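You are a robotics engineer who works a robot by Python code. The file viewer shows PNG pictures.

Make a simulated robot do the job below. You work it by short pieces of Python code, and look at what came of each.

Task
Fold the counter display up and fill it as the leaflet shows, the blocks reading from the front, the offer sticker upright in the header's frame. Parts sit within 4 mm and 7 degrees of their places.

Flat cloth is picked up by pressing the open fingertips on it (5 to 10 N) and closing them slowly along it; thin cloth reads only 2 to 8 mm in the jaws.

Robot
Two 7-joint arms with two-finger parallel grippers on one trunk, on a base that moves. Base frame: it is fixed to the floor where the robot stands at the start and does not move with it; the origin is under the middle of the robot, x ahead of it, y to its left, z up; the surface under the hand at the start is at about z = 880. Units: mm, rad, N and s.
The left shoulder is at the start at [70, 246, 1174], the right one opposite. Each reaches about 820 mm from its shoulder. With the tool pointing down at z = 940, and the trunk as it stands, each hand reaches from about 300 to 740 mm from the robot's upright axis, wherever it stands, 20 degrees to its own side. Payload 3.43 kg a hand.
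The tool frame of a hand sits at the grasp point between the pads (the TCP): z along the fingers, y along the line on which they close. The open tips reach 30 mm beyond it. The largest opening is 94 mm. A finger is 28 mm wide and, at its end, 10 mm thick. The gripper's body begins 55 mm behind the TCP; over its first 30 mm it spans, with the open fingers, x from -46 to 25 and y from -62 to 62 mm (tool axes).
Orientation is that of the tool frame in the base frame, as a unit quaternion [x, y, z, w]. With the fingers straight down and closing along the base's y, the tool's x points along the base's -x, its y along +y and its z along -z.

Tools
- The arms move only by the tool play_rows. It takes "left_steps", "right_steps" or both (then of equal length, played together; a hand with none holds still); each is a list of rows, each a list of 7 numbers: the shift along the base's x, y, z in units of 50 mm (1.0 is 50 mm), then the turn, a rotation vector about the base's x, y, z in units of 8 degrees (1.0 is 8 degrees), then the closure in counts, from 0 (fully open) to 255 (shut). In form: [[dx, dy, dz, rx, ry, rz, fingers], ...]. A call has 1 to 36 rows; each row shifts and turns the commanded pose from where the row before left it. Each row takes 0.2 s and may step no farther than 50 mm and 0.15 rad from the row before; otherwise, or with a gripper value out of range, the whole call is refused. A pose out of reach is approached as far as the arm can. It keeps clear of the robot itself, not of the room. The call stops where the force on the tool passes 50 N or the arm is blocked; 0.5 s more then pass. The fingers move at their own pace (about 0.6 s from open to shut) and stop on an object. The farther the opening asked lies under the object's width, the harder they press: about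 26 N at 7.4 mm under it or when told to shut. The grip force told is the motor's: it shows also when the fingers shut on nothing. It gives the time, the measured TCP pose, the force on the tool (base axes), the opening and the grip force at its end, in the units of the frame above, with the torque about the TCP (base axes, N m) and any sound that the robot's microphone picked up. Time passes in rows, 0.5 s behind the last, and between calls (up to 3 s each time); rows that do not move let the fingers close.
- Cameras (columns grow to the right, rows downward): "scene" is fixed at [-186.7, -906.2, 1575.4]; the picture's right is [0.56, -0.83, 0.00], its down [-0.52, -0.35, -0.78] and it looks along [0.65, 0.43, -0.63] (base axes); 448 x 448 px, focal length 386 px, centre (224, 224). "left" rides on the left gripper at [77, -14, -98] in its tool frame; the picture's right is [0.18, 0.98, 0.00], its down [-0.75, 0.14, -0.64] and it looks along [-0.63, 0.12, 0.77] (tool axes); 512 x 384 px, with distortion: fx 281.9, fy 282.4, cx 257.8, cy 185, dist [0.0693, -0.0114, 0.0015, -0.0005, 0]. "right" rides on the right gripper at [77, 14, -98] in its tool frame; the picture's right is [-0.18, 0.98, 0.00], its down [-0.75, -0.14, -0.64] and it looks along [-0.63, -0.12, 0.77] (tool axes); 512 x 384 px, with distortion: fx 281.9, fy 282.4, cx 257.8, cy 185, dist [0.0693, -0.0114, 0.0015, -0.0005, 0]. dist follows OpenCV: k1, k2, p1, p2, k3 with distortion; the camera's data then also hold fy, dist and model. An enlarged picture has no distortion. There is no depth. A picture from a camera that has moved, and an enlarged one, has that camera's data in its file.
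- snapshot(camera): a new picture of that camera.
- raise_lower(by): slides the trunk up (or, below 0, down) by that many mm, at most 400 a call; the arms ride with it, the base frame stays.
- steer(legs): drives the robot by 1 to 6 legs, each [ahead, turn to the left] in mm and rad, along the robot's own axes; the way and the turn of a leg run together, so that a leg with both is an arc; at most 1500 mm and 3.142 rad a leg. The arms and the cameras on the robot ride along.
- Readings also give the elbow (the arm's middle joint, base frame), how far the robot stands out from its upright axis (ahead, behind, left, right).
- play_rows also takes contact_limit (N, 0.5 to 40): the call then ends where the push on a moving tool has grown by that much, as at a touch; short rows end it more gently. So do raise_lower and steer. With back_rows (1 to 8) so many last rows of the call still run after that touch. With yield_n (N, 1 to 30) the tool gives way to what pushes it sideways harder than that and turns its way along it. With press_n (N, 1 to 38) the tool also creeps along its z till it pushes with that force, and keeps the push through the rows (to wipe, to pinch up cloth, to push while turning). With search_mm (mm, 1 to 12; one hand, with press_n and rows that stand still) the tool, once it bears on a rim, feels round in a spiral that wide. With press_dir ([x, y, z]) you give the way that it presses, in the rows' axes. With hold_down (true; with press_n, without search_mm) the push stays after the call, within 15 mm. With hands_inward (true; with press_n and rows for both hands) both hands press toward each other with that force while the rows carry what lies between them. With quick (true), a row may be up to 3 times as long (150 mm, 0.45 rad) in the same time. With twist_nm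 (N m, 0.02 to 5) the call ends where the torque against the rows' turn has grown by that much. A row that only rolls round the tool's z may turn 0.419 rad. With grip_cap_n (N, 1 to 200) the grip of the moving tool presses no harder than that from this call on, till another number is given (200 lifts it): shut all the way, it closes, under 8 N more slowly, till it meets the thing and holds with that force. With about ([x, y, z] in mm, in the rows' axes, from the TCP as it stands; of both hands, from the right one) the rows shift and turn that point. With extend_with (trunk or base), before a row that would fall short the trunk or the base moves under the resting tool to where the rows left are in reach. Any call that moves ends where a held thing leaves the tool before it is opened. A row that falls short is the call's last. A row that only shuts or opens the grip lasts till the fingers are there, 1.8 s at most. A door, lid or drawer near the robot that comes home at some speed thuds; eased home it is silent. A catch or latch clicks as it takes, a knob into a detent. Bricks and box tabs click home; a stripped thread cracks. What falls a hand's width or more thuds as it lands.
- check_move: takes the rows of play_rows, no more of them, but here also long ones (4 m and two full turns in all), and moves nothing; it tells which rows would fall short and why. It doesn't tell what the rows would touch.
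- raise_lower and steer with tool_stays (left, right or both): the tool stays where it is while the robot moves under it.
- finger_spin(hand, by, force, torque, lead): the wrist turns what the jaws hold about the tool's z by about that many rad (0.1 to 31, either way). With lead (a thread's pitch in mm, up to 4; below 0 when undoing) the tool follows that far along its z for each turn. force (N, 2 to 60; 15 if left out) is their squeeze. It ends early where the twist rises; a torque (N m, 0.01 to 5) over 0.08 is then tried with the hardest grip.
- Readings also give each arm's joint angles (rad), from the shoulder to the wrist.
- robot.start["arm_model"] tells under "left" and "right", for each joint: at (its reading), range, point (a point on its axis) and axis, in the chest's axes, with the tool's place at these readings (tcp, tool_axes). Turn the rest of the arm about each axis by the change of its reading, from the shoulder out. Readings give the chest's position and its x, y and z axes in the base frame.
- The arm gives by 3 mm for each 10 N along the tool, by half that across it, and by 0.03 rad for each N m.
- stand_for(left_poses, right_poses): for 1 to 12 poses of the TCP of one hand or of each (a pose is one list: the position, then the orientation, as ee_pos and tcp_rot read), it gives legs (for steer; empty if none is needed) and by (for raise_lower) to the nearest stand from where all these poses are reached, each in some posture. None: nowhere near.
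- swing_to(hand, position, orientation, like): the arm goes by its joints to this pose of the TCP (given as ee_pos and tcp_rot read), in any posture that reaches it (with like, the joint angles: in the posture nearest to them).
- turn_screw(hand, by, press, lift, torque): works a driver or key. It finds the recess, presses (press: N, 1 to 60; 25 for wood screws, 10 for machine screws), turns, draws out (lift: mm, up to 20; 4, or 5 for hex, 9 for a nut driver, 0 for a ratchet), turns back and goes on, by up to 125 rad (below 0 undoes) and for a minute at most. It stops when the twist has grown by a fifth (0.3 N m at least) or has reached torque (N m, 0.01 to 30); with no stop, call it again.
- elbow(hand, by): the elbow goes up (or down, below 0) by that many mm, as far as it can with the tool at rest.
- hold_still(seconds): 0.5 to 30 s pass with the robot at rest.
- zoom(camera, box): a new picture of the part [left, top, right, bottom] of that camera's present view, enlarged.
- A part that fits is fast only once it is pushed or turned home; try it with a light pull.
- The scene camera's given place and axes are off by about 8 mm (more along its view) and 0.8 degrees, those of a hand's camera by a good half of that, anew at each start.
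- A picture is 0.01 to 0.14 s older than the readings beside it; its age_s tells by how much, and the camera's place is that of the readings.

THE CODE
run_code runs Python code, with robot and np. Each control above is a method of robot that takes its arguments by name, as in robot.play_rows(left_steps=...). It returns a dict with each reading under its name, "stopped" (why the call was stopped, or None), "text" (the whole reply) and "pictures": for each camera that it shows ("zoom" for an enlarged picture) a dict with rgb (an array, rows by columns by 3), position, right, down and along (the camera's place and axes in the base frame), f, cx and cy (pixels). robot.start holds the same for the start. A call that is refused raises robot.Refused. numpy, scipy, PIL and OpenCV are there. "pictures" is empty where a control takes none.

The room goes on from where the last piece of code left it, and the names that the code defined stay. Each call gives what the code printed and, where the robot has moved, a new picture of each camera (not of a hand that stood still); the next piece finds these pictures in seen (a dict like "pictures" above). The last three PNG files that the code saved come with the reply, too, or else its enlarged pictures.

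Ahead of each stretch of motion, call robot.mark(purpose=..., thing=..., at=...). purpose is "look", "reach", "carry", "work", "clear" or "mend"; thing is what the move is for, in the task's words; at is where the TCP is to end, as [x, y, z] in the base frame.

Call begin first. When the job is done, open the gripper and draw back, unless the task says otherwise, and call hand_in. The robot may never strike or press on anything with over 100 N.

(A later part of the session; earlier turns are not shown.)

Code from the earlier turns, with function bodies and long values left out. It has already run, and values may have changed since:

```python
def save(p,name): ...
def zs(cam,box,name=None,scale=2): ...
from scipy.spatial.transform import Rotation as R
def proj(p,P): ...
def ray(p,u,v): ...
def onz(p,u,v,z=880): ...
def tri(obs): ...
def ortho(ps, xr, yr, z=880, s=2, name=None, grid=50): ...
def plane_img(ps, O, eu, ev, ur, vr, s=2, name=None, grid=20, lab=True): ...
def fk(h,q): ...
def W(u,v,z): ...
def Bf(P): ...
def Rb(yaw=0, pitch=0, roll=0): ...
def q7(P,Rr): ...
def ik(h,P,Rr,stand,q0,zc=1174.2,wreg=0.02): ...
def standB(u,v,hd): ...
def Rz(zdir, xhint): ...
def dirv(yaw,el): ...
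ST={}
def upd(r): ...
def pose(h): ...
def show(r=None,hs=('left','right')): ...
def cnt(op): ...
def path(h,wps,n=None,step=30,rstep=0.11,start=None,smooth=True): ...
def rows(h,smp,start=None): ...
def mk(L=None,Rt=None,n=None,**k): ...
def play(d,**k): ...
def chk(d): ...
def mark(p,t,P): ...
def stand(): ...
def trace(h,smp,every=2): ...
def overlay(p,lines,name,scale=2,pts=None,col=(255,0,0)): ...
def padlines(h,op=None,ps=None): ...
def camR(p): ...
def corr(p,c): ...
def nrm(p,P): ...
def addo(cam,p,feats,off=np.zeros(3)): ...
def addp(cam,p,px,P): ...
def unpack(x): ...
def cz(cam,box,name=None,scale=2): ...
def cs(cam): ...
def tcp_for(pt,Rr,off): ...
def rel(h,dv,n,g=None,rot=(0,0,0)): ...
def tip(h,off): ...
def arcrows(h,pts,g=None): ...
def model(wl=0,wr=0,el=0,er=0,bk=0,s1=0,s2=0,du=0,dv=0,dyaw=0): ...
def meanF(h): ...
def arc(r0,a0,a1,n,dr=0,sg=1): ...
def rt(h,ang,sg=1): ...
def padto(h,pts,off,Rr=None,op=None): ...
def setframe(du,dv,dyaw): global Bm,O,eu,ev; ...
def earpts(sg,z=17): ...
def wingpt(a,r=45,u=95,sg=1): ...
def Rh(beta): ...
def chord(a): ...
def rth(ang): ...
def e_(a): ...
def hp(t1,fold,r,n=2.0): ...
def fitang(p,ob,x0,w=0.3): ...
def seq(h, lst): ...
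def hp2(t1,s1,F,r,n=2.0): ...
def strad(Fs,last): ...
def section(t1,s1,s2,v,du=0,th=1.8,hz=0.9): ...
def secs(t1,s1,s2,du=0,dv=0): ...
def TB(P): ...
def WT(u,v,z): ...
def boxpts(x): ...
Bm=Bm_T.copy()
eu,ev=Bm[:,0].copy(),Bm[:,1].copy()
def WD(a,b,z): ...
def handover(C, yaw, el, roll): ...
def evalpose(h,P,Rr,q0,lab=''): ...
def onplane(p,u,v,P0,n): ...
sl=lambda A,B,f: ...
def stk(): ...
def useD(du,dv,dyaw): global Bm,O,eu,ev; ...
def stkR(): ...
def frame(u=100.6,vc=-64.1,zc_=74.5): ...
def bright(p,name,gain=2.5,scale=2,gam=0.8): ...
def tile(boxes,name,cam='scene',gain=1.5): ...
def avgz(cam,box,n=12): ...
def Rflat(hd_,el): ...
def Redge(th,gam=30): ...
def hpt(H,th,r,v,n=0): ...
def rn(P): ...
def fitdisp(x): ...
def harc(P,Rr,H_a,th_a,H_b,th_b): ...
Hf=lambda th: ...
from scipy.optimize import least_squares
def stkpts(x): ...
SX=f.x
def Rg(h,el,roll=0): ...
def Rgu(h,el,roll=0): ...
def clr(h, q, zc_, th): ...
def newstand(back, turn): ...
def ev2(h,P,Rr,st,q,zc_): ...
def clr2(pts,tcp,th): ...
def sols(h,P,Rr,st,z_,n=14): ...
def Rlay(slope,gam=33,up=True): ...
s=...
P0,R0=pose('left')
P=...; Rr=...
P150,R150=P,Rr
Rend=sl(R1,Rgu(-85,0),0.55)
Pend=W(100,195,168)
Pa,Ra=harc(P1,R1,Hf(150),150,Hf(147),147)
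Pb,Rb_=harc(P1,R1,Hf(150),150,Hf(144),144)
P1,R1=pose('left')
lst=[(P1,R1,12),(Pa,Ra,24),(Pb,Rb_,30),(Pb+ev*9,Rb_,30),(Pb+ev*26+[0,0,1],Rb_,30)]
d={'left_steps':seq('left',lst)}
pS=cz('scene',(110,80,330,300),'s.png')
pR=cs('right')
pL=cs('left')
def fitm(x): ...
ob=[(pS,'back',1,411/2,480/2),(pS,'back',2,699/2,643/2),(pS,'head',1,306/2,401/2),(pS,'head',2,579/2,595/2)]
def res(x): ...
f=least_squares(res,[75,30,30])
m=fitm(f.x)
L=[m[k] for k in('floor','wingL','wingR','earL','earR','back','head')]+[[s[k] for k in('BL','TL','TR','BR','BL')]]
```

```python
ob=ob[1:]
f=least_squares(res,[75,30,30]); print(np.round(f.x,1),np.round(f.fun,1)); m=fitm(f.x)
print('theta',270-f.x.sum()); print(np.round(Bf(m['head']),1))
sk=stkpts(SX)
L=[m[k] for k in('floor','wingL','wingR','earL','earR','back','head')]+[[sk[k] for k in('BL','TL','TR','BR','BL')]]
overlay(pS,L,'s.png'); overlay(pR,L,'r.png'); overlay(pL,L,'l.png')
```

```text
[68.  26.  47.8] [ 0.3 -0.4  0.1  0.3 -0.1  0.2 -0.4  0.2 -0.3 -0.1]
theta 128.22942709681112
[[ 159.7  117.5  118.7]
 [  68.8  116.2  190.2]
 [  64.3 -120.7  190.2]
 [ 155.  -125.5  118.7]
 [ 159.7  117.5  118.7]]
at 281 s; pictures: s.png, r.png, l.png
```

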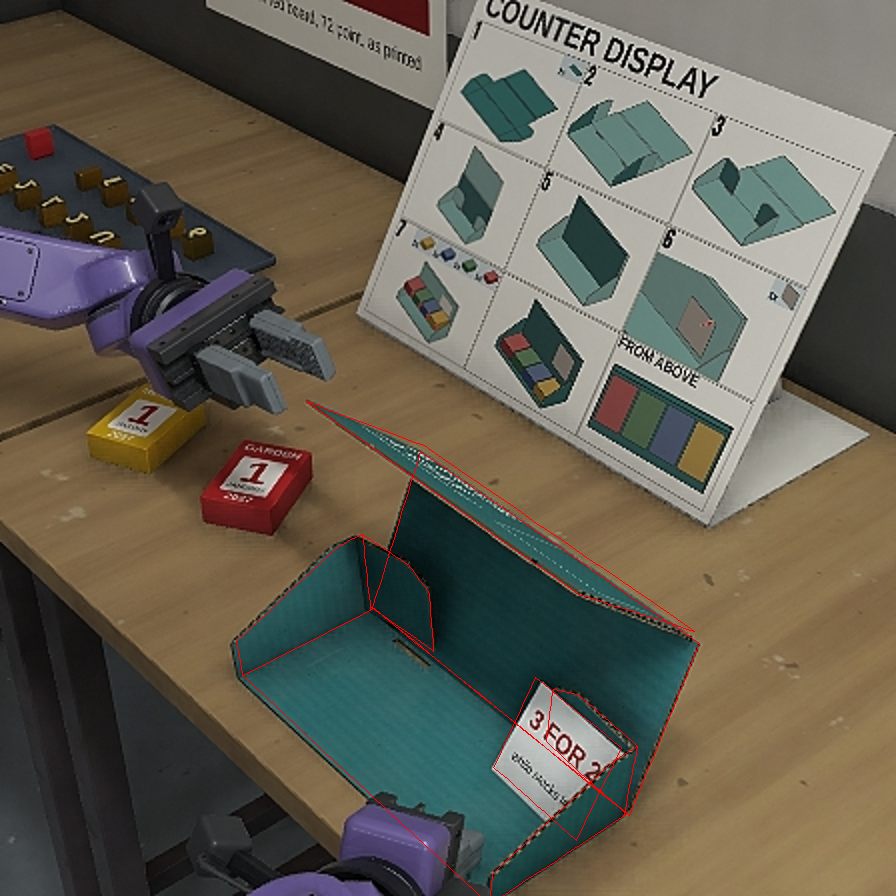

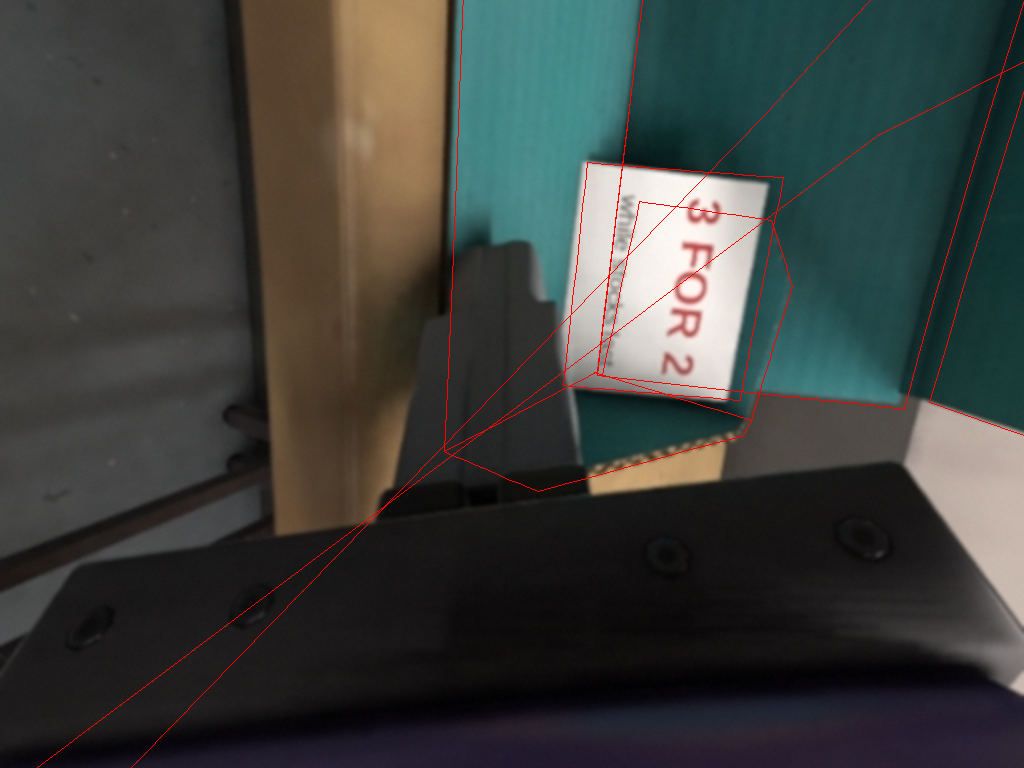

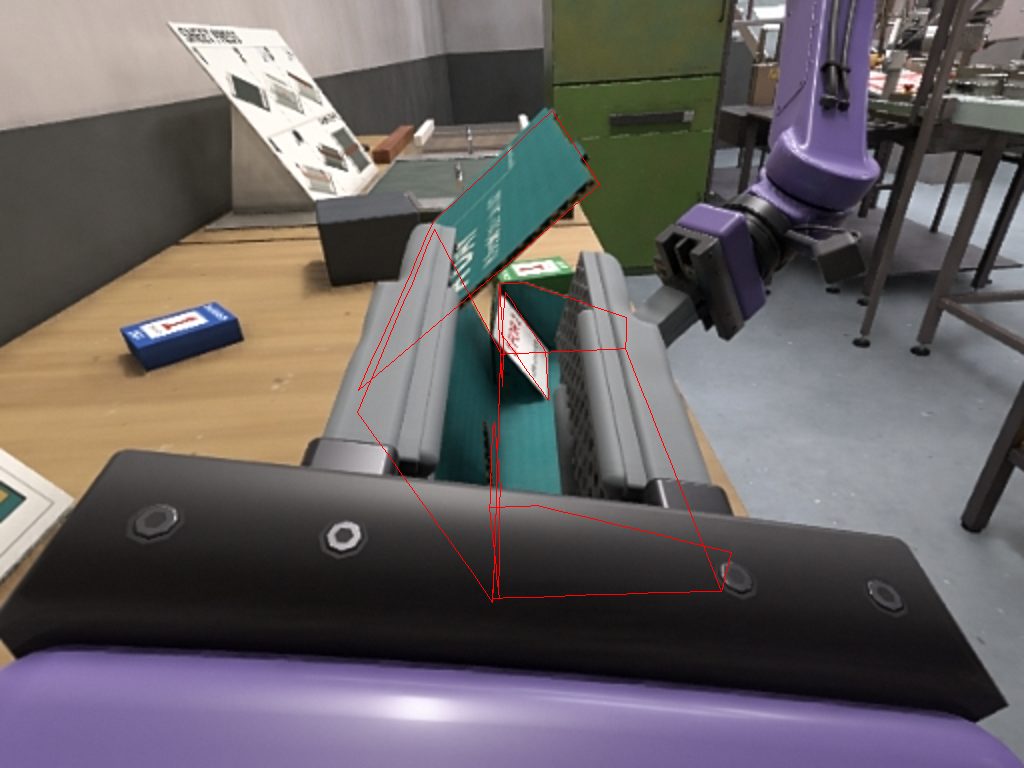

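```python
mark('reach','offer sticker',W(-25,365,168))
r=upd(robot.steer(legs=[[-140,0.25]],tool_stays='right')); print(r['text']); show()
```

```text
time_s: 284.6
left_ee_pos: [354.2, -119.0, 1049.5]
left_tcp_rot: [0.384, -0.512, 0.591, 0.491]
left_wrist_force: [-0.4, 0.1, 0.5]
left_wrist_torque: [0.02, -0.01, -0.01]
left_opening: 30.1
left_gripper_force: 0.0
left_joint angles: [1.901, 2.176, 0.798, 2.286, 0.236, -1.105, 1.197]
left_elbow: [113.4, 272.6, 1107.4]
right_ee_pos: [293.4, -563.4, 905.3]
right_tcp_rot: [0.534, 0.677, 0.396, 0.315]
right_wrist_force: [2.9, 4.1, 9.4]
right_still pressing with: 12
right_wrist_torque: [0.1, -0.26, 0.19]
right_opening: 0.0
right_gripper_force: 20.3
right_joint angles: [1.977, 0.855, 0.524, 2.084, -0.806, 0.456, 0.677]
right_elbow: [-81.7, -713.3, 1231.7]
trunk travel left (down, up): [-754.0, 86.0]
robot x, y, heading: [-82.3, -190.4, -0.524]
stands out: [544.0, 272.0, 568.0, 534.0]
chest position: [-83.0, -186.9, 1173.2]
chest axes: [[0.8647, -0.5023, 0.0011], [0.5023, 0.8647, -0.0012], [-0.0003, 0.0016, 1.0]]
stops so far: 1, the hardest at 67 N
left uvz [-62.9 351.5 168.9] z [ 0.211 -0.961  0.181] x [-0.26  0.12  0.96] F [-0.4 -0.   0.5] T [ 0.02 -0.   -0.01] op 30.1 g 0.0 q [ 1.9   2.18  0.8   2.29  0.24 -1.1   1.2 ]
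right uvz [ -4.9 -93.3  24.7] z [ 0.768  0.416 -0.488] x [-0.48  0.88 -0.  ] F [1.7 4.7 9.4] T [ 0.16 -0.22  0.19] op 0.0 g 20.3 q [ 1.98  0.86  0.52  2.08 -0.81  0.46  0.68]
at 285 s; pictures: scene, left
```

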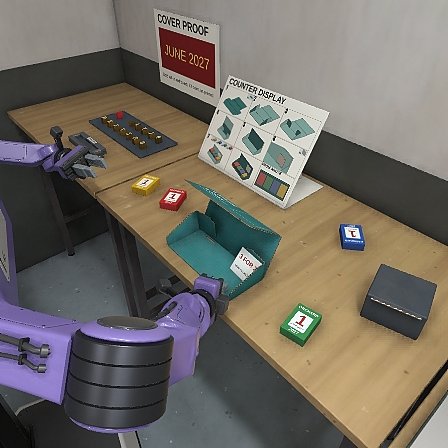

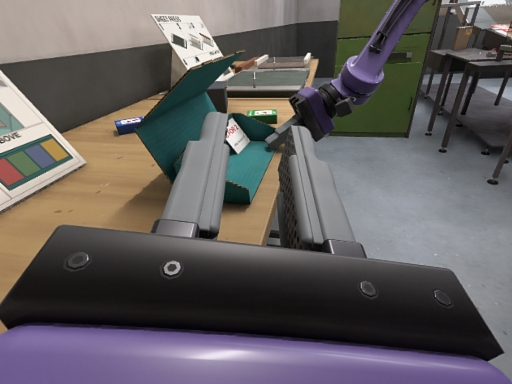

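```python
pS=cz('scene',(150,170,290,310),'s.png'); pR=cs('right'); pL=cs('left')
overlay(pS,L,'s.png'); overlay(pR,L,'r.png')
pLz=cz('left',(150,60,330,220),'l.png'); overlay(pLz,L,'l.png')
```

```text
at 285 s; pictures: s.png, r.png, l.png
```

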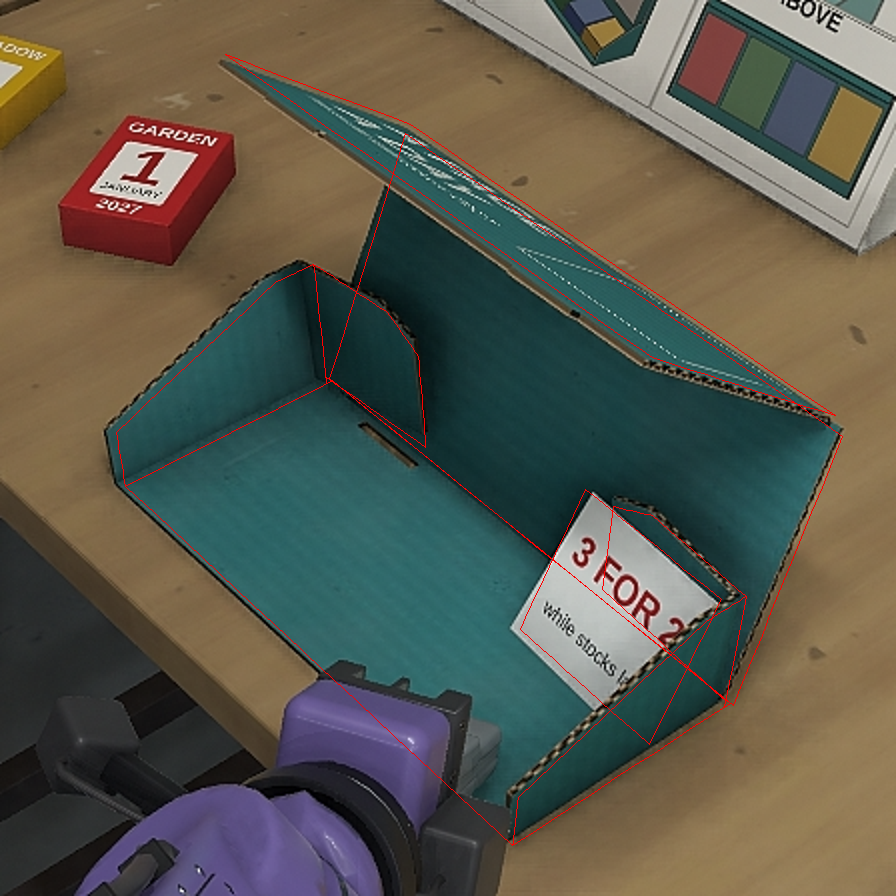

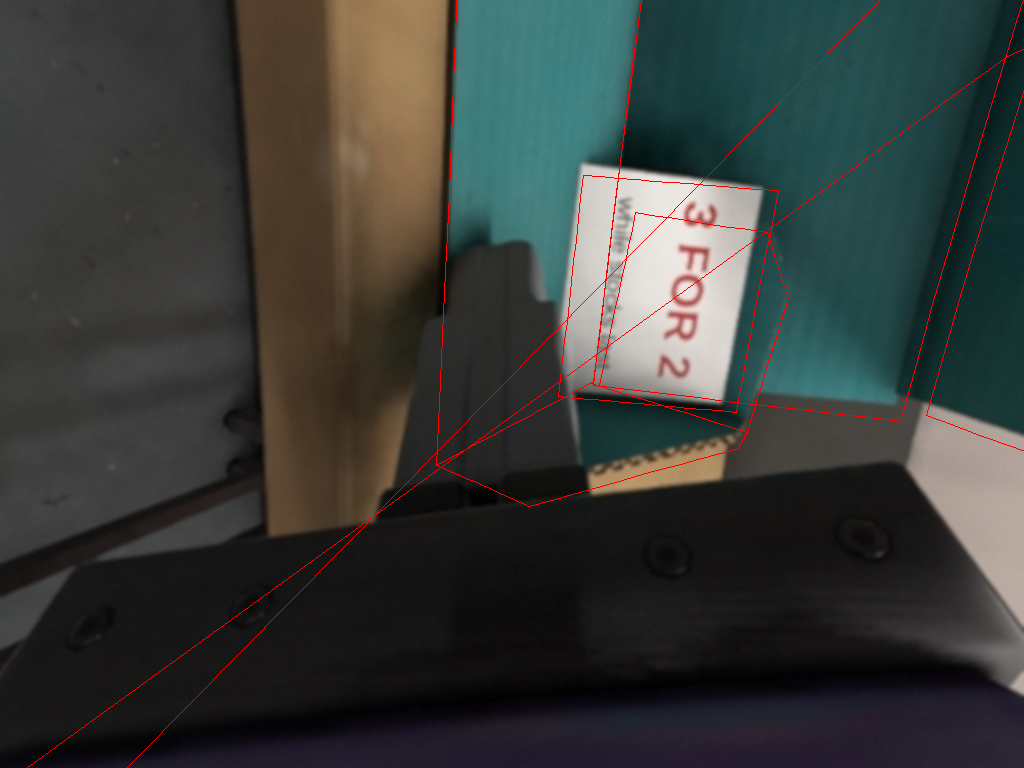

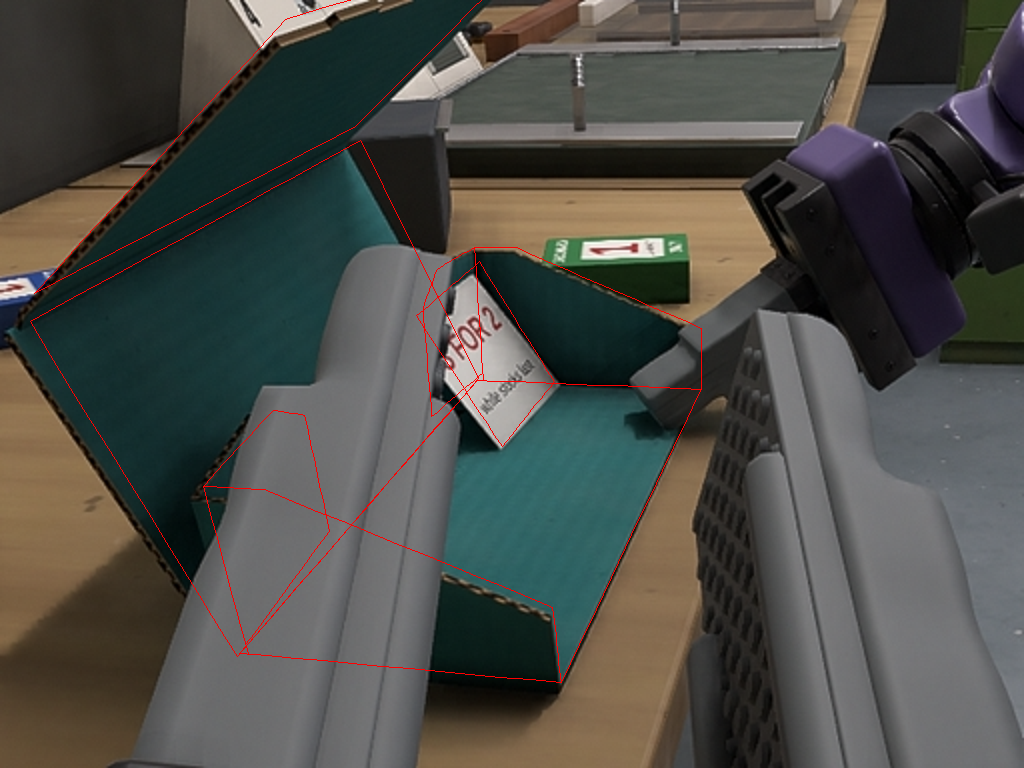

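```python
pLz_=pLz
def fitm(x): return model(x[6],x[7],90,x[8],x[0],x[1],x[2],x[3],x[4],x[5])
ob=[(pS,'floor',0,119,486),(pS,'floor',3,511,843),(pS,'floor',2,727,703),(pS,'back',2,839,428),(pS,'head',1,220,61),(pS,'head',2,645,364),(pS,'earR',2,614,498),(pS,'earR',1,655,511),(pS,'earR',0,738,594),(pS,'wingL',1,107,430),(pS,'wingL',3,301,262),(pS,'wingR',1,509,796)]
def res(x):
    m=fitm(x); r=[]
    for p,k,i,u,v in ob: r+=list(np.cross(m[k][i]-p['position'],ray(p,u/2,v/2)))
    return r+[(x[1]-30)*0.02]
f=least_squares(res,[68,26,48,5.7,1,-1,85,85,90]); XD=f.x; print(np.round(f.x,1),np.round(np.abs(f.fun).max(),1)); m=fitm(f.x)
print('earR',np.round(Bf(m['earR']),1))
obs=[(pR,'BL',582/2,163/2),(pR,'TL',763/2,186/2),(pR,'TR',723/2,404/2),(pS,'TL',592/2,492/2),(pS,'BL',511/2,629/2),(pLz,'BL',501/2,447/2),(pLz,'BR',556/2,383/2),(pLz,'TR',471/2,275/2)]
def res2(x):
    s=stkpts(x); r=[]
    for p,k,u,v in obs: r+=list(np.cross(s[k]-p['position'],ray(p,u,v))*(0.5 if p is pLz else 1))
    return r+[(Bf(s['BL'])[2]-3.0),(Bf(s['BR'])[2]-3.0)]
f=least_squares(res2,SX); SX=f.x; print(np.round(f.x,1),np.round(f.fun,1))
sk=stkpts(SX)
for k,v in sk.items(): print(k,np.round(Bf(v),1))
```

```text
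[66.9 27.  49.4  4.3  0.8 -0.8 81.8 85.4 86. ] 1.3
earR [[ 107.3 -129.6   63.9]
 [ 111.5  -80.2   67.9]
 [ 113.1  -59.4   57.4]
 [ 113.2  -55.7   11. ]
 [ 107.4 -124.9    5.4]]
[ 90.8 -83.8  28.5  -3.8  37.3  -0. ] [ 0.2 -0.3  0.5  0.1  0.6  0.1 -0.2 -0.1 -0.7 -0.   0.4  0.2  0.   0.2
  0.1 -0.8 -0.3  0.6 -0.7 -0.3  0.8  0.  -0.   0.1 -0.   0. ]
BL [ 73.9 -44.7   3. ]
TL [112.6 -47.2  53.9]
TR [ 107.6 -123.    54. ]
BR [  68.9 -120.5    3. ]
at 285 s; pictures: none, as the robot has not moved
```

```python
def boxpts(x0,x1,y0,y1,z0,z1,st=9):
    xs_=np.linspace(x0,x1,max(2,int(abs(x1-x0)/st)+1)); ys=np.linspace(y0,y1,max(2,int(abs(y1-y0)/st)+1)); zs_=np.linspace(z0,z1,max(2,int(abs(z1-z0)/st)+1))
    G=np.stack(np.meshgrid(xs_,ys,zs_,indexing='ij'),-1); M=np.ones(G.shape[:3],bool); M[1:-1,1:-1,1:-1]=False; return G[M]
def grip_pts(op,side='left'):
    o=op/2; F=[]
    for s in(1,-1): F+= [boxpts(-14,14,s*o,s*(o+10),10,30,4),boxpts(-14,14,s*o,s*(o+15),-55,10,7)]
    B=[boxpts(-46,25,-62,62,-85,-55),boxpts(-46,30,-50,50,-130,-85),boxpts(55,99,(-14 if side=='left' else 14)-22,(-14 if side=='left' else 14)+22,-125,-85)]
    a=np.linspace(0,2*np.pi,16,endpoint=False)
    B+=[np.stack([45*np.cos(a),45*np.sin(a),z*np.ones(16)],1) for z in np.arange(-220,-129,15)]
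    return np.concatenate(F),np.concatenate(B)
def polyd(Q,poly):
    poly=np.array(poly); 
    if np.allclose(poly[0],poly[-1]): poly=poly[:-1]
    n=np.cross(poly[1]-poly[0],poly[2]-poly[0]); n/=np.linalg.norm(n); h=(Q-poly[0])@n; Pq=Q-np.outer(h,n)
    ins=np.ones(len(Q),bool); dm=np.full(len(Q),1e9)
    for i in range(len(poly)):
        a,b=poly[i],poly[(i+1)%len(poly)]; e=b-a
        ins&=(np.cross(e,Pq-a)@n)>=0
        t=np.clip((Q-a)@e/(e@e),0,1); dm=np.minimum(dm,np.linalg.norm(Q-a-np.outer(t,e),axis=1))
    return np.where(ins,np.abs(h),dm)
def clear(P,Rr,op,m,side='left',keys=('back','head','earR','earL','wingL','wingR')):
    out={}
    for nm,pp in zip('FB',grip_pts(op,side)):
        Q=P+Rr.apply(pp); d={k:polyd(Q,m[k]).min()-1.4 for k in keys}; d['floor']=Bf(Q)[:,2].min()-3
        k=min(d,key=d.get); out[nm]=(round(d[k],1),k)
    return out
nS=Bm.T@np.cross(sk['TL']-sk['BL'],sk['BR']-sk['BL']); nS/=np.linalg.norm(nS); nS*=np.sign(nS[2]); print(nS)
Em=Bf(sk['BL'])*0.55+Bf(sk['TL'])*0.45; print(Em)
best=[]
for h in(-50,-60,-70,-78,-85):
  for el in(20,28,36):
    for roll in(-30,-15,0,15,30):
        Rr=Rgu(h,el,roll); M=Bm.T@Rr.as_matrix(); dl=np.degrees(np.arccos(abs(M[:,1]@nS)))
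        P=tcp_for(Em,Rr,(0,0,18)); c=clear(P,Rr,12,m)
        if c['B'][0]>4: best.append((dl,h,el,roll,c))
best.sort(key=lambda t:t[0])
for b in best[:12]: print(b)
```

```text
[-0.79423058  0.05252278  0.60534217]
[ 91.31070606 -45.77660249  25.91020882]
(np.float64(54.924529783172304), -50, 20, 0, {'F': (np.float64(4.8), 'back'), 'B': (np.float64(4.7), 'floor')})
(np.float64(62.73277749394924), -60, 36, 30, {'F': (np.float64(-0.4), 'floor'), 'B': (np.float64(6.5), 'earL')})
(np.float64(65.501907569102), -50, 36, 30, {'F': (np.float64(-0.4), 'floor'), 'B': (np.float64(7.4), 'earL')})
at 285 s; pictures: none, as the robot has not moved
```

```python
best=[]
Em=Bf(sk['BL'])*0.5+Bf(sk['TL'])*0.5
for nm,RG in(('up',Rgu),('dn',Rg)):
 for h in(-40,-50,-60,-70,-80):
  for el in(15,22,30,38,46):
    for roll in(-30,-15,0,15,30):
        Rr=RG(h,el,roll); M=Bm.T@Rr.as_matrix(); dl=np.degrees(np.arccos(abs(M[:,1]@nS)))
        if dl>62: continue
        P=tcp_for(Em,Rr,(0,0,18)); c=clear(P,Rr,12,m)
        if c['B'][0]>0: best.append((round(dl),nm,h,el,roll,float(c['F'][0]),c['F'][1],float(c['B'][0]),c['B'][1]))
best.sort(key=lambda t:t[0])
for b in best[:30]: print(b)
```

```text
(44, 'up', -60, 30, -30, 2.0, 'floor', 0.5, 'head')
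(46, 'dn', -60, 38, -15, 2.3, 'earR', 10.3, 'earL')
(48, 'dn', -60, 38, -30, 2.1, 'back', 10.1, 'back')
(49, 'up', -60, 22, 0, 2.5, 'earR', 2.1, 'earL')
(49, 'dn', -60, 38, 0, 0.5, 'earR', 5.7, 'earL')
(52, 'up', -50, 30, -30, 2.0, 'floor', 0.5, 'head')
(54, 'dn', -50, 38, -15, 3.4, 'back', 11.9, 'floor')
(54, 'dn', -60, 38, 15, -0.9, 'earR', 5.5, 'head')
(55, 'up', -50, 22, 0, 4.3, 'back', 10.2, 'floor')
(55, 'dn', -50, 38, -30, 2.2, 'floor', 16.9, 'earL')
(55, 'dn', -50, 38, 0, 2.6, 'earR', 10.9, 'floor')
(55, 'dn', -50, 46, 0, 2.3, 'earR', 2.2, 'head')
(56, 'dn', -50, 46, -15, 2.6, 'back', 9.8, 'head')
(59, 'up', -40, 30, -30, 2.0, 'floor', 0.6, 'floor')
(59, 'dn', -50, 38, 15, 0.9, 'earR', 6.2, 'floor')
(59, 'dn', -50, 46, -30, 2.2, 'back', 15.4, 'head')
(60, 'up', -40, 30, -15, 4.2, 'floor', 5.9, 'head')
(61, 'up', -50, 30, 15, 2.0, 'earR', 3.4, 'head')
(62, 'up', -40, 22, 0, 5.5, 'back', 10.2, 'floor')
(62, 'up', -40, 30, 0, 4.4, 'earR', 3.4, 'head')
(62, 'up', -60, 38, 30, 0.9, 'earR', 2.9, 'head')
(62, 'dn', -40, 38, -15, 3.9, 'back', 11.9, 'floor')
(62, 'dn', -40, 38, 0, 3.6, 'earR', 10.9, 'floor')
(62, 'dn', -40, 46, 0, 3.1, 'earR', 11.0, 'head')
(62, 'dn', -60, 38, 30, 0.9, 'earR', 6.3, 'wingL')
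at 285 s; pictures: none, as the robot has not moved
```

```python
from scipy.optimize import minimize
SKp=[sk[k] for k in('BL','TL','TR','BR')]; nW=Bm@nS
def entry(x,op,verbose=False):
    Rr=Rgu(*x[3:6]); P=W(*x[:3]); o=op/2; M=Rr.as_matrix()
    sgn=np.sign((Bm.T@M)[0,1])  # tool y side that is the rear
    out={}
    for nm,s in(('rear',sgn),('front',-sgn)):
        Q=P+Rr.apply(np.concatenate([boxpts(-14,14,s*o,s*(o+10),10,30,4),boxpts(-14,14,s*(o-2),s*(o+15),-30,10,7)]))
        d=polyd(Q,SKp); hh=(Q-SKp[0])@nW
        # penalise being on the wrong side inside the outline
        inside=np.abs(d-np.abs(hh))<1e-6; wrong=inside&((hh>0) if nm=='rear' else (hh<0))
        out[nm+'_stk']=-np.abs(hh[wrong]).max() if wrong.any() else d.min()
        out[nm+'_floor']=Bf(Q)[:,2].min()-3.1
        if nm=='rear':
            for k in('back','earR'): out[k]=polyd(Q,m[k]).min()-1.4
    E=(np.linspace(SKp[0],SKp[1],65)-P)@M; i=np.argmin(np.abs(E[:,0])); out['depth']=30-E[i,2]
    if verbose: print({k:round(float(v),1) for k,v in out.items()},'edge in tool',np.round(E[np.abs(E[:,0])<14][[0,-1]],1),'mid idx',i,clear(P,Rr,op,m))
    return out
for op,h,el,roll in((30,-52,22,-8),(34,-52,22,-8),(34,-55,22,0),(30,-52,20,-12),(34,-48,18,-10)):
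    def cost(p):
        o=entry(list(p)+[h,el,roll],op); dpt=o.pop('depth'); v=np.array(list(o.values()))
        return np.log(np.exp(-v*1.2).sum())/1.2+0.3*(dpt-9)**2
    f=minimize(cost,Bf(tcp_for((86,-49,24),Rgu(h,el,roll),(0,0,21))),method='Nelder-Mead',options=dict(maxfev=150,initial_simplex=Bf(tcp_for((86,-49,24),Rgu(h,el,roll),(0,0,21)))+np.vstack([np.zeros(3),4*np.eye(3)])))
    print(op,h,el,roll,np.round(f.x,1)); entry(list(f.x)+[h,el,roll],op,True)
```

```text
30 -52 22 -8 [ 75.3 -33.8  36.3]
{'rear_stk': 4.0, 'rear_floor': 5.8, 'back': 6.2, 'earR': 8.6, 'front_stk': 3.8, 'front_floor': 11.0, 'depth': 8.1} edge in tool [[-13.7  -1.4  20.8]
 [ 13.7 -10.8  23. ]] mid idx 30 {'F': (np.float64(5.9), 'floor'), 'B': (np.float64(3.6), 'floor')}
34 -52 22 -8 [ 75.2 -34.5  37.2]
{'rear_stk': 5.0, 'rear_floor': 6.5, 'back': 5.1, 'earR': 8.6, 'front_stk': 5.6, 'front_floor': 12.2, 'depth': 8.2} edge in tool [[-13.7  -2.3  20.8]
 [ 13.7 -11.7  22.9]] mid idx 31 {'F': (np.float64(5.1), 'back'), 'B': (np.float64(4.5), 'floor')}
34 -55 22 0 [ 74.  -32.6  33. ]
{'rear_stk': 3.2, 'rear_floor': 5.7, 'back': 3.7, 'earR': 8.5, 'front_stk': 3.4, 'front_floor': 5.7, 'depth': 8.2} edge in tool [[-13.6   1.3  21. ]
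 [ 13.6 -13.3  22.6]] mid idx 27 {'F': (np.float64(3.7), 'back'), 'B': (np.float64(8.0), 'floor')}
30 -52 20 -12 [ 76.2 -33.9  37.6]
{'rear_stk': 5.0, 'rear_floor': 6.5, 'back': 6.2, 'earR': 8.9, 'front_stk': 4.8, 'front_floor': 14.3, 'depth': 8.1} edge in tool [[-13.9  -2.6  20.4]
 [ 13.9 -10.1  23.5]] mid idx 32 {'F': (np.float64(6.2), 'back'), 'B': (np.float64(-1.0), 'floor')}
34 -48 18 -10 [ 74.1 -36.4  36.9]
{'rear_stk': 5.1, 'rear_floor': 6.9, 'back': 5.7, 'earR': 9.7, 'front_stk': 5.2, 'front_floor': 14.2, 'depth': 8.5} edge in tool [[-13.8  -4.4  19.1]
 [ 13.8 -12.   23.9]] mid idx 32 {'F': (np.float64(5.7), 'back'), 'B': (np.float64(-2.5), 'floor')}
at 285 s; pictures: none, as the robot has not moved
```

```python
RE=Rgu(-52,23,-7); PE=W(75.2,-34.5,37.4)
Ppre=PE+Bm@np.array([-10,17,9.])
wps=[(W(-10,130,135),Rgu(-64,12,-3),34),(W(42,15,80),Rgu(-54,22,-7),34),(Ppre,RE,34)]
smp=path('left',wps,step=28)
for P,Rr,g in smp: print(np.round(Bf(P)),clear(P,Rr,34,m))
for f_ in(0.33,0.66,1): print(clear(Ppre+(PE-Ppre)*f_,RE,34,m), {k:round(float(v),1) for k,v in entry(list(Bf(Ppre+(PE-Ppre)*f_))+[-52,23,-7],34).items()})
d={'left_steps':rows('left',smp)}; c=chk(d)
print({k:v for k,v in c.items() if k not in('text','pictures')})
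zc=ST['chest position'][2]; trace('left',smp,2)
```

```text
[-58. 325. 168.] {'F': (np.float64(137.8), 'floor'), 'B': (np.float64(90.7), 'floor')}
[-52. 298. 166.] {'F': (np.float64(139.2), 'floor'), 'B': (np.float64(97.5), 'floor')}
[-47. 273. 164.] {'F': (np.float64(139.7), 'floor'), 'B': (np.float64(101.6), 'floor')}
[-41. 247. 160.] {'F': (np.float64(130.4), 'head'), 'B': (np.float64(104.5), 'floor')}
[-34. 222. 156.] {'F': (np.float64(107.0), 'head'), 'B': (np.float64(104.8), 'floor')}
[-28. 197. 151.] {'F': (np.float64(85.8), 'head'), 'B': (np.float64(104.4), 'floor')}
[-22. 173. 145.] {'F': (np.float64(68.7), 'head'), 'B': (np.float64(103.4), 'floor')}
[-15. 148. 139.] {'F': (np.float64(58.9), 'head'), 'B': (np.float64(98.8), 'floor')}
[ -8. 124. 134.] {'F': (np.float64(58.4), 'head'), 'B': (np.float64(89.0), 'head')}
[ -0. 101. 126.] {'F': (np.float64(59.6), 'head'), 'B': (np.float64(69.0), 'head')}
[  9.  78. 117.] {'F': (np.float64(61.8), 'head'), 'B': (np.float64(53.1), 'wingL')}
[ 20.  56. 106.] {'F': (np.float64(58.8), 'earL'), 'B': (np.float64(32.4), 'wingL')}
[31. 35. 93.] {'F': (np.float64(53.3), 'earL'), 'B': (np.float64(18.3), 'wingL')}
[42. 15. 80.] {'F': (np.float64(50.0), 'floor'), 'B': (np.float64(13.8), 'head')}
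[53. -2. 65.] {'F': (np.float64(34.3), 'floor'), 'B': (np.float64(1.4), 'head')}
[ 65. -18.  46.] {'F': (np.float64(15.9), 'floor'), 'B': (np.float64(8.6), 'head')}
{'F': (np.float64(12.9), 'floor'), 'B': (np.float64(9.0), 'head')} {'rear_stk': 9.5, 'rear_floor': 12.8, 'back': 13.9, 'earR': 22.0, 'front_stk': 15.1, 'front_floor': 17.7, 'depth': -6.4}
{'F': (np.float64(9.6), 'back'), 'B': (np.float64(9.3), 'head')} {'rear_stk': 5.3, 'rear_floor': 9.8, 'back': 9.6, 'earR': 15.3, 'front_stk': 10.3, 'front_floor': 14.8, 'depth': 0.7}
{'F': (np.float64(5.2), 'back'), 'B': (np.float64(6.9), 'floor')} {'rear_stk': 4.7, 'rear_floor': 6.8, 'back': 5.2, 'earR': 8.5, 'front_stk': 5.5, 'front_floor': 11.7, 'depth': 8.1}
16 rows: left hand would fall short: row 12, 13, 14, 15, 16 (row 12: joint 5 at its end (1 is at the shoulder); short by 22.0 mm and 0.035 rad; another posture of the arm reaches the last pose; with extend_with the robot looks for a place from which the rows are in reach)
{'stopped': None, 'left hand would fall short': 'row 12, 13, 14, 15, 16 (row 12: joint 5 at its end (1 is at the shoulder); short by 22.0 mm and 0.035 rad; another posture of the arm reaches the last pose; with extend_with the robot looks for a place from which the rows are in reach)'}
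0 [-58. 325. 168.] err 0.0 marg 0.17 [ 1.9   2.11  0.78  2.34  0.2  -0.92  1.14] elb [-383.  672.  230.] d 300
2 [-47. 273. 164.] err 0.0 marg 0.09 [ 1.97  1.97  0.69  2.43  0.18 -0.57  1.03] elb [-341.  677.  235.] d 277
4 [-34. 222. 156.] err 0.0 marg 0.06 [ 2.35  1.81  0.32  2.46  0.27 -0.23  0.85] elb [-286.  672.  230.] d 268
6 [-22. 173. 145.] err 0.1 marg 0.00 [ 2.97  2.08 -0.23  2.44  1.07  0.3  -0.29] elb [-270.  632.  142.] d 273
8 [ -8. 124. 134.] err 20.6 marg 0.00 [ 2.97  2.57 -0.26  2.42  0.67  0.73 -0.42] elb [-312.  542.   44.] d 280
10 [  9.  78. 117.] err 62.1 marg 0.00 [ 2.97  2.57 -0.39  2.38  0.41  0.61 -0.16] elb [-314.  539.   43.] d 290
12 [31. 35. 93.] err 106.6 marg 0.00 [ 2.97  2.57 -0.47  2.33  0.23  0.53  0.04] elb [-316.  538.   42.] d 305
14 [53. -2. 65.] err 146.8 marg 0.00 [ 2.97  2.57 -0.52  2.26  0.11  0.47  0.17] elb [-317.  537.   41.] d 321
15 [ 65. -18.  46.] err 164.9 marg 0.00 [ 2.97  2.57 -0.54  2.23  0.08  0.43  0.22] elb [-317.  536.   41.] d 331
at 285 s; pictures: scene
```

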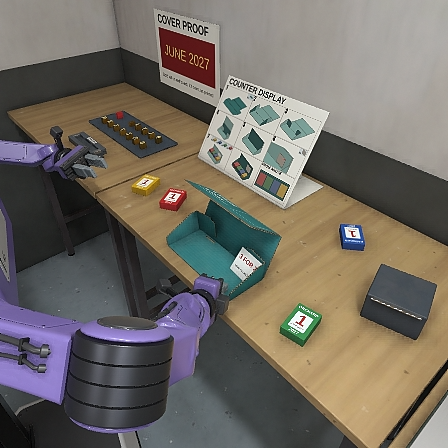

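```python
def fkW(h,q):
    x,y,t=stand(); Rc=R.from_euler('z',t).as_matrix(); p,M,pts=fk(h,q); o=np.array([x,y,ST['chest position'][2]])
    return Rc@p+o,R.from_matrix(Rc@M),pts@Rc.T+o
qn=np.array(ST['left_joint angles'])
Pst,Rst=W(0,40,95),Rgu(-54,20,-6)
qs=evalpose('left',Pst,Rst,np.array([1.6,0.8,1.1,2.1,0,0.7,1.3]),'stage')
qe=evalpose('left',PE,RE,qs,'entry')
for f_ in np.linspace(0,1,9):
    P,Rr,pts=fkW('left',qn+(qs-qn)*f_); M=Bm.T@Rr.as_matrix(); print(np.round(Bf(P)),np.round(M[:,2],2),np.round(M[:,0],2),clear(P,Rr,34,m))
```

```text
stage left tcp [ 0. 40. 95.] err 0.0 marg 0.31 [ 1.46  0.75  1.24  2.2  -0.33  0.92  1.47] elb [-70. 503. 258.] wr [-105.  184.  160.]
entry left tcp [ 75. -35.  37.] err 0.0 marg 0.81 [ 1.37  0.44  1.28  1.71 -0.22  0.75  1.54] elb [-53. 417. 230.] wr [-33. 103. 112.]
[-65. 354. 168.] [ 0.21 -0.96  0.18] [-0.26  0.12  0.96] {'F': (np.float64(134.7), 'floor'), 'B': (np.float64(81.8), 'floor')}
[-32. 328. 150.] [ 0.25 -0.97  0.02] [-0.13 -0.02  0.99] {'F': (np.float64(127.9), 'floor'), 'B': (np.float64(91.7), 'floor')}
[ -4. 298. 131.] [ 0.29 -0.95 -0.13] [-0.03 -0.14  0.99] {'F': (np.float64(108.6), 'floor'), 'B': (np.float64(85.4), 'floor')}
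[ 18. 264. 114.] [ 0.33 -0.91 -0.24] [ 0.05 -0.24  0.97] {'F': (np.float64(89.3), 'floor'), 'B': (np.float64(77.8), 'floor')}
[ 33. 224. 101.] [ 0.37 -0.87 -0.32] [ 0.1  -0.31  0.95] {'F': (np.float64(72.4), 'wingL'), 'B': (np.float64(70.5), 'floor')}
[ 40. 181.  92.] [ 0.42 -0.83 -0.37] [ 0.15 -0.34  0.93] {'F': (np.float64(31.5), 'wingL'), 'B': (np.float64(65.1), 'floor')}
[ 38. 134.  88.] [ 0.46 -0.8  -0.38] [ 0.19 -0.33  0.93] {'F': (np.float64(6.6), 'wingL'), 'B': (np.float64(62.8), 'floor')}
[24. 86. 89.] [ 0.51 -0.78 -0.37] [ 0.23 -0.29  0.93] {'F': (np.float64(33.7), 'wingL'), 'B': (np.float64(41.2), 'wingL')}
[ 0. 40. 95.] [ 0.55 -0.76 -0.34] [ 0.28 -0.21  0.93] {'F': (np.float64(66.0), 'floor'), 'B': (np.float64(31.6), 'wingL')}
at 285 s; pictures: none, as the robot has not moved
```

```python
def mkpath(lift=22,du=0):
    w=[]
    for f_ in (0.25,0.5,0.75):
        P,Rr,pts=fkW('left',qn+(qs-qn)*f_); w.append((P+np.array([0,0,lift*np.sin(np.pi*f_**1.5)])+eu*du*np.sin(np.pi*f_),Rr,34))
    w+=[(W(14,32,88),Rgu(-54,21,-6),34),(W(38,0,59),Rgu(-52.5,23,-7),34),(Ppre,RE,34)]
    return path('left',w,step=28)
smp=mkpath()
for P,Rr,g in smp: print(np.round(Bf(P)),[(float(a),b) for a,b in clear(P,Rr,34,m).values()])
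d={'left_steps':rows('left',smp)}; c=chk(d)
```

```text
[-43. 339. 159.] [(131.7, 'floor'), (90.3, 'floor')]
[-25. 323. 150.] [(129.2, 'floor'), (93.5, 'floor')]
[-10. 306. 142.] [(120.5, 'floor'), (93.5, 'floor')]
[  4. 286. 135.] [(112.0, 'floor'), (92.6, 'floor')]
[ 17. 263. 129.] [(104.2, 'floor'), (91.0, 'floor')]
[ 29. 238. 123.] [(96.6, 'wingL'), (90.3, 'floor')]
[ 36. 213. 118.] [(72.9, 'wingL'), (88.9, 'floor')]
[ 39. 186. 115.] [(52.4, 'wingL'), (86.7, 'floor')]
[ 39. 159. 111.] [(33.1, 'wingL'), (84.7, 'floor')]
[ 37. 132. 107.] [(24.2, 'wingL'), (75.7, 'head')]
[ 31. 105. 103.] [(33.1, 'wingL'), (59.5, 'head')]
[21. 78. 99.] [(46.6, 'wingL'), (45.2, 'wingL')]
[14. 52. 94.] [(58.8, 'wingL'), (29.7, 'wingL')]
[15. 30. 87.] [(57.4, 'floor'), (22.2, 'wingL')]
[27. 11. 71.] [(40.5, 'floor'), (18.0, 'wingL')]
[43. -4. 56.] [(25.2, 'floor'), (14.4, 'head')]
[ 65. -18.  46.] [(15.9, 'floor'), (8.6, 'head')]
17 rows: every row is in reach
at 285 s; pictures: scene
```

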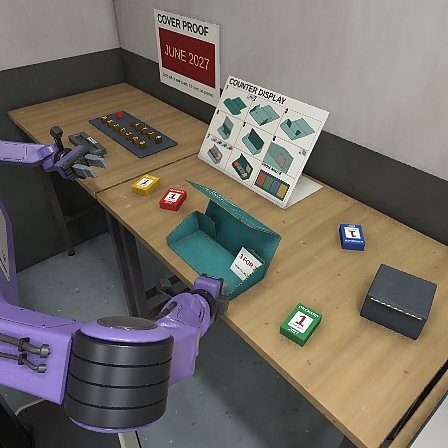

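```python
s2=smp[:14]
for a,b in zip(smp[13:-1],smp[14:]):
    s2+=[((a[0]+b[0])/2,sl(a[1],b[1],.5),b[2]),b]
mark('reach','offer sticker',PE)
r=play({'left_steps':rows('left',s2)}); show(hs=('right',))
pS=cz('scene',(150,170,290,310),'s.png'); pR=cs('right'); pL=cs('left')
L=[m[k] for k in('floor','earR','back')]+[[sk[k] for k in('BL','TL','TR','BR','BL')]]
overlay(pS,L,'s.png'); overlay(pR,L+padlines('left'),'r.png'); overlay(pL,L+padlines('left'),'l.png')
```

```text
t 289.0 stopped: None | []
left uvz [ 63.8 -17.2  47.1] z [ 0.566 -0.727 -0.389] x [ 0.33 -0.23  0.91] F [-0.1  0.5 -0.4] T [-0.   -0.03  0.03] op 34.0 g 0.1 q [ 1.68  0.39  0.96  1.82 -0.3   0.8   1.91]
right uvz [ -4.7 -94.8  25. ] z [ 0.772  0.412 -0.484] x [-0.47  0.88 -0.  ] F [ 0.1  1.2 12.2] T [ 0.12 -0.25  0.06] op 0.0 g 20.6 q [ 1.98  0.86  0.52  2.09 -0.81  0.45  0.68]
at 289 s; pictures: scene, left, s.png, r.png, l.png
```

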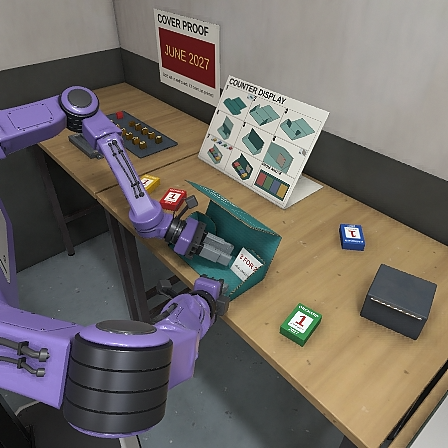

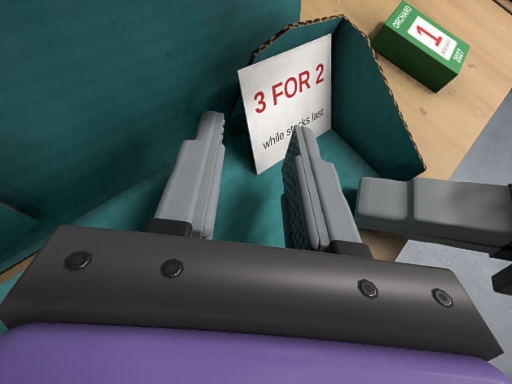

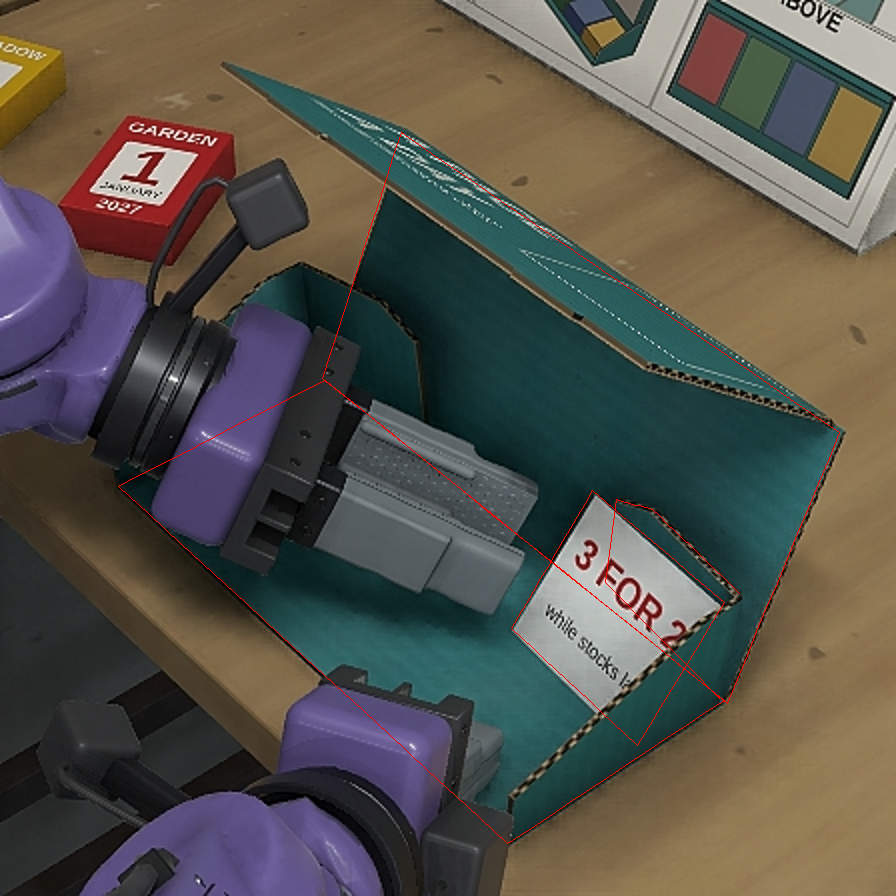

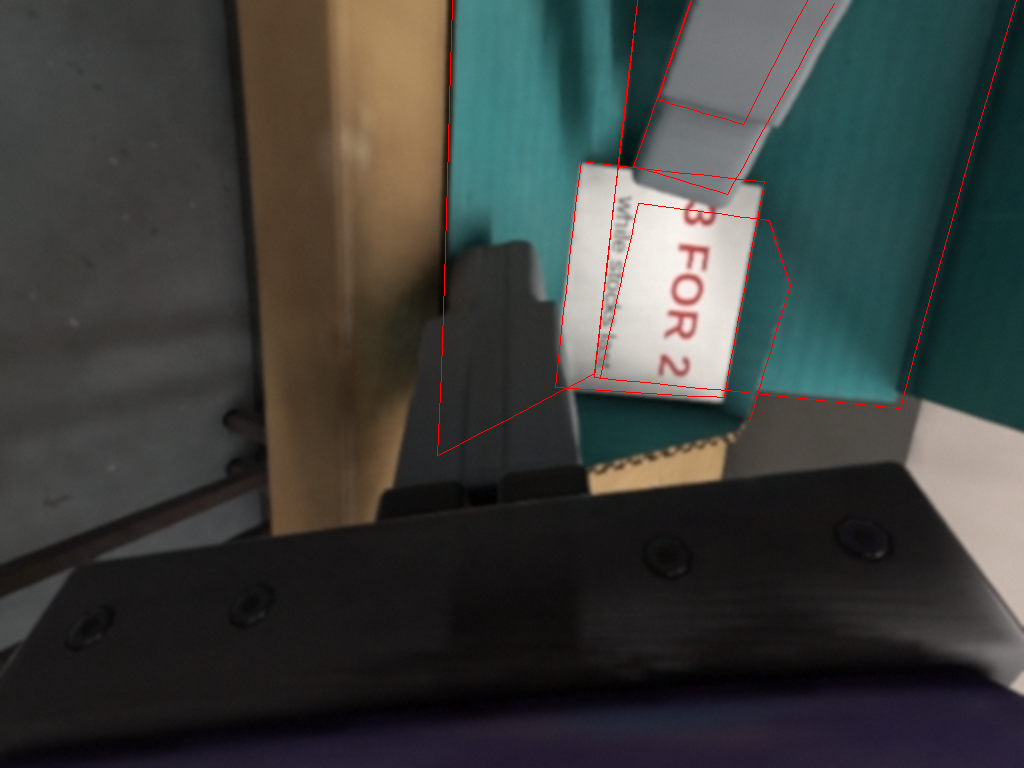

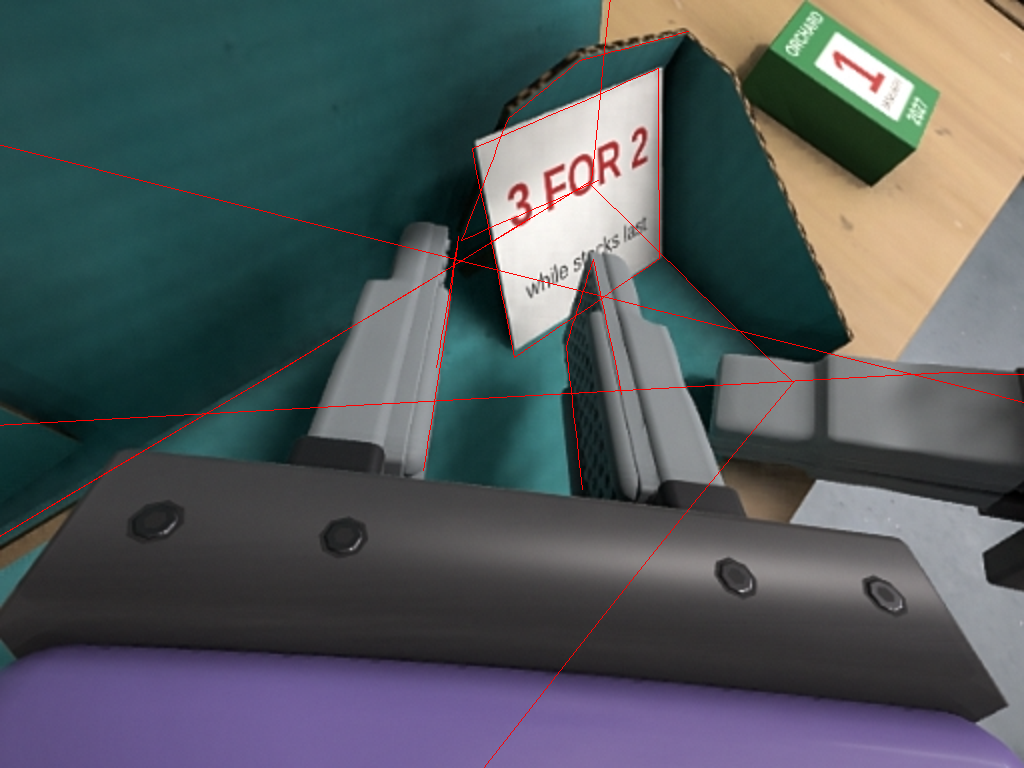

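```python
Pn,Rn=pose('left')
PE2=PE+Bm@np.array([0.3,-3.0,0])
print({k:round(float(v),1) for k,v in entry(list(Bf(PE2))+[-52,23,-7],34).items()})
print({k:round(float(v),1) for k,v in entry(list(Bf(PE2))+[-52,23,-7],25).items()})
lst=[(Pn+(PE-Pn)*f_,RE,34) for f_ in(0.3,0.55,0.8,1)]+[(PE2,RE,34),(PE2,RE,34),(PE2,RE,29.5),(PE2,RE,25)]
mark('reach','offer sticker',PE2)
r=play({'left_steps':seq('left',lst)})
pS=cz('scene',(190,220,290,310),'s.png'); pR=cs('right'); pL=cz('left',(170,10,370,200),'l.png')
overlay(pR,L+padlines('left'),'r.png')
```

```text
{'rear_stk': 3.1, 'rear_floor': 6.8, 'back': 4.9, 'earR': 5.6, 'front_stk': 5.1, 'front_floor': 11.7, 'depth': 10.4}
{'rear_stk': 0.0, 'rear_floor': 7.3, 'back': 8.2, 'earR': 5.7, 'front_stk': 2.3, 'front_floor': 11.2, 'depth': 10.4}
t 291.3 stopped: None | ['left_mean force: [0.2, -0.04, -0.02]', 'right_mean force: [0.43, 1.63, 12.03]']
left uvz [ 76.5 -36.9  38.4] z [ 0.563 -0.726 -0.395] x [ 0.34 -0.23  0.91] F [-0.6 -1.   0. ] T [-0.02  0.01 -0.04] op 25.1 g 0.1 q [ 1.64  0.32  0.98  1.7  -0.28  0.75  1.92]
at 291 s; pictures: scene, left, s.png, l.png, r.png
```

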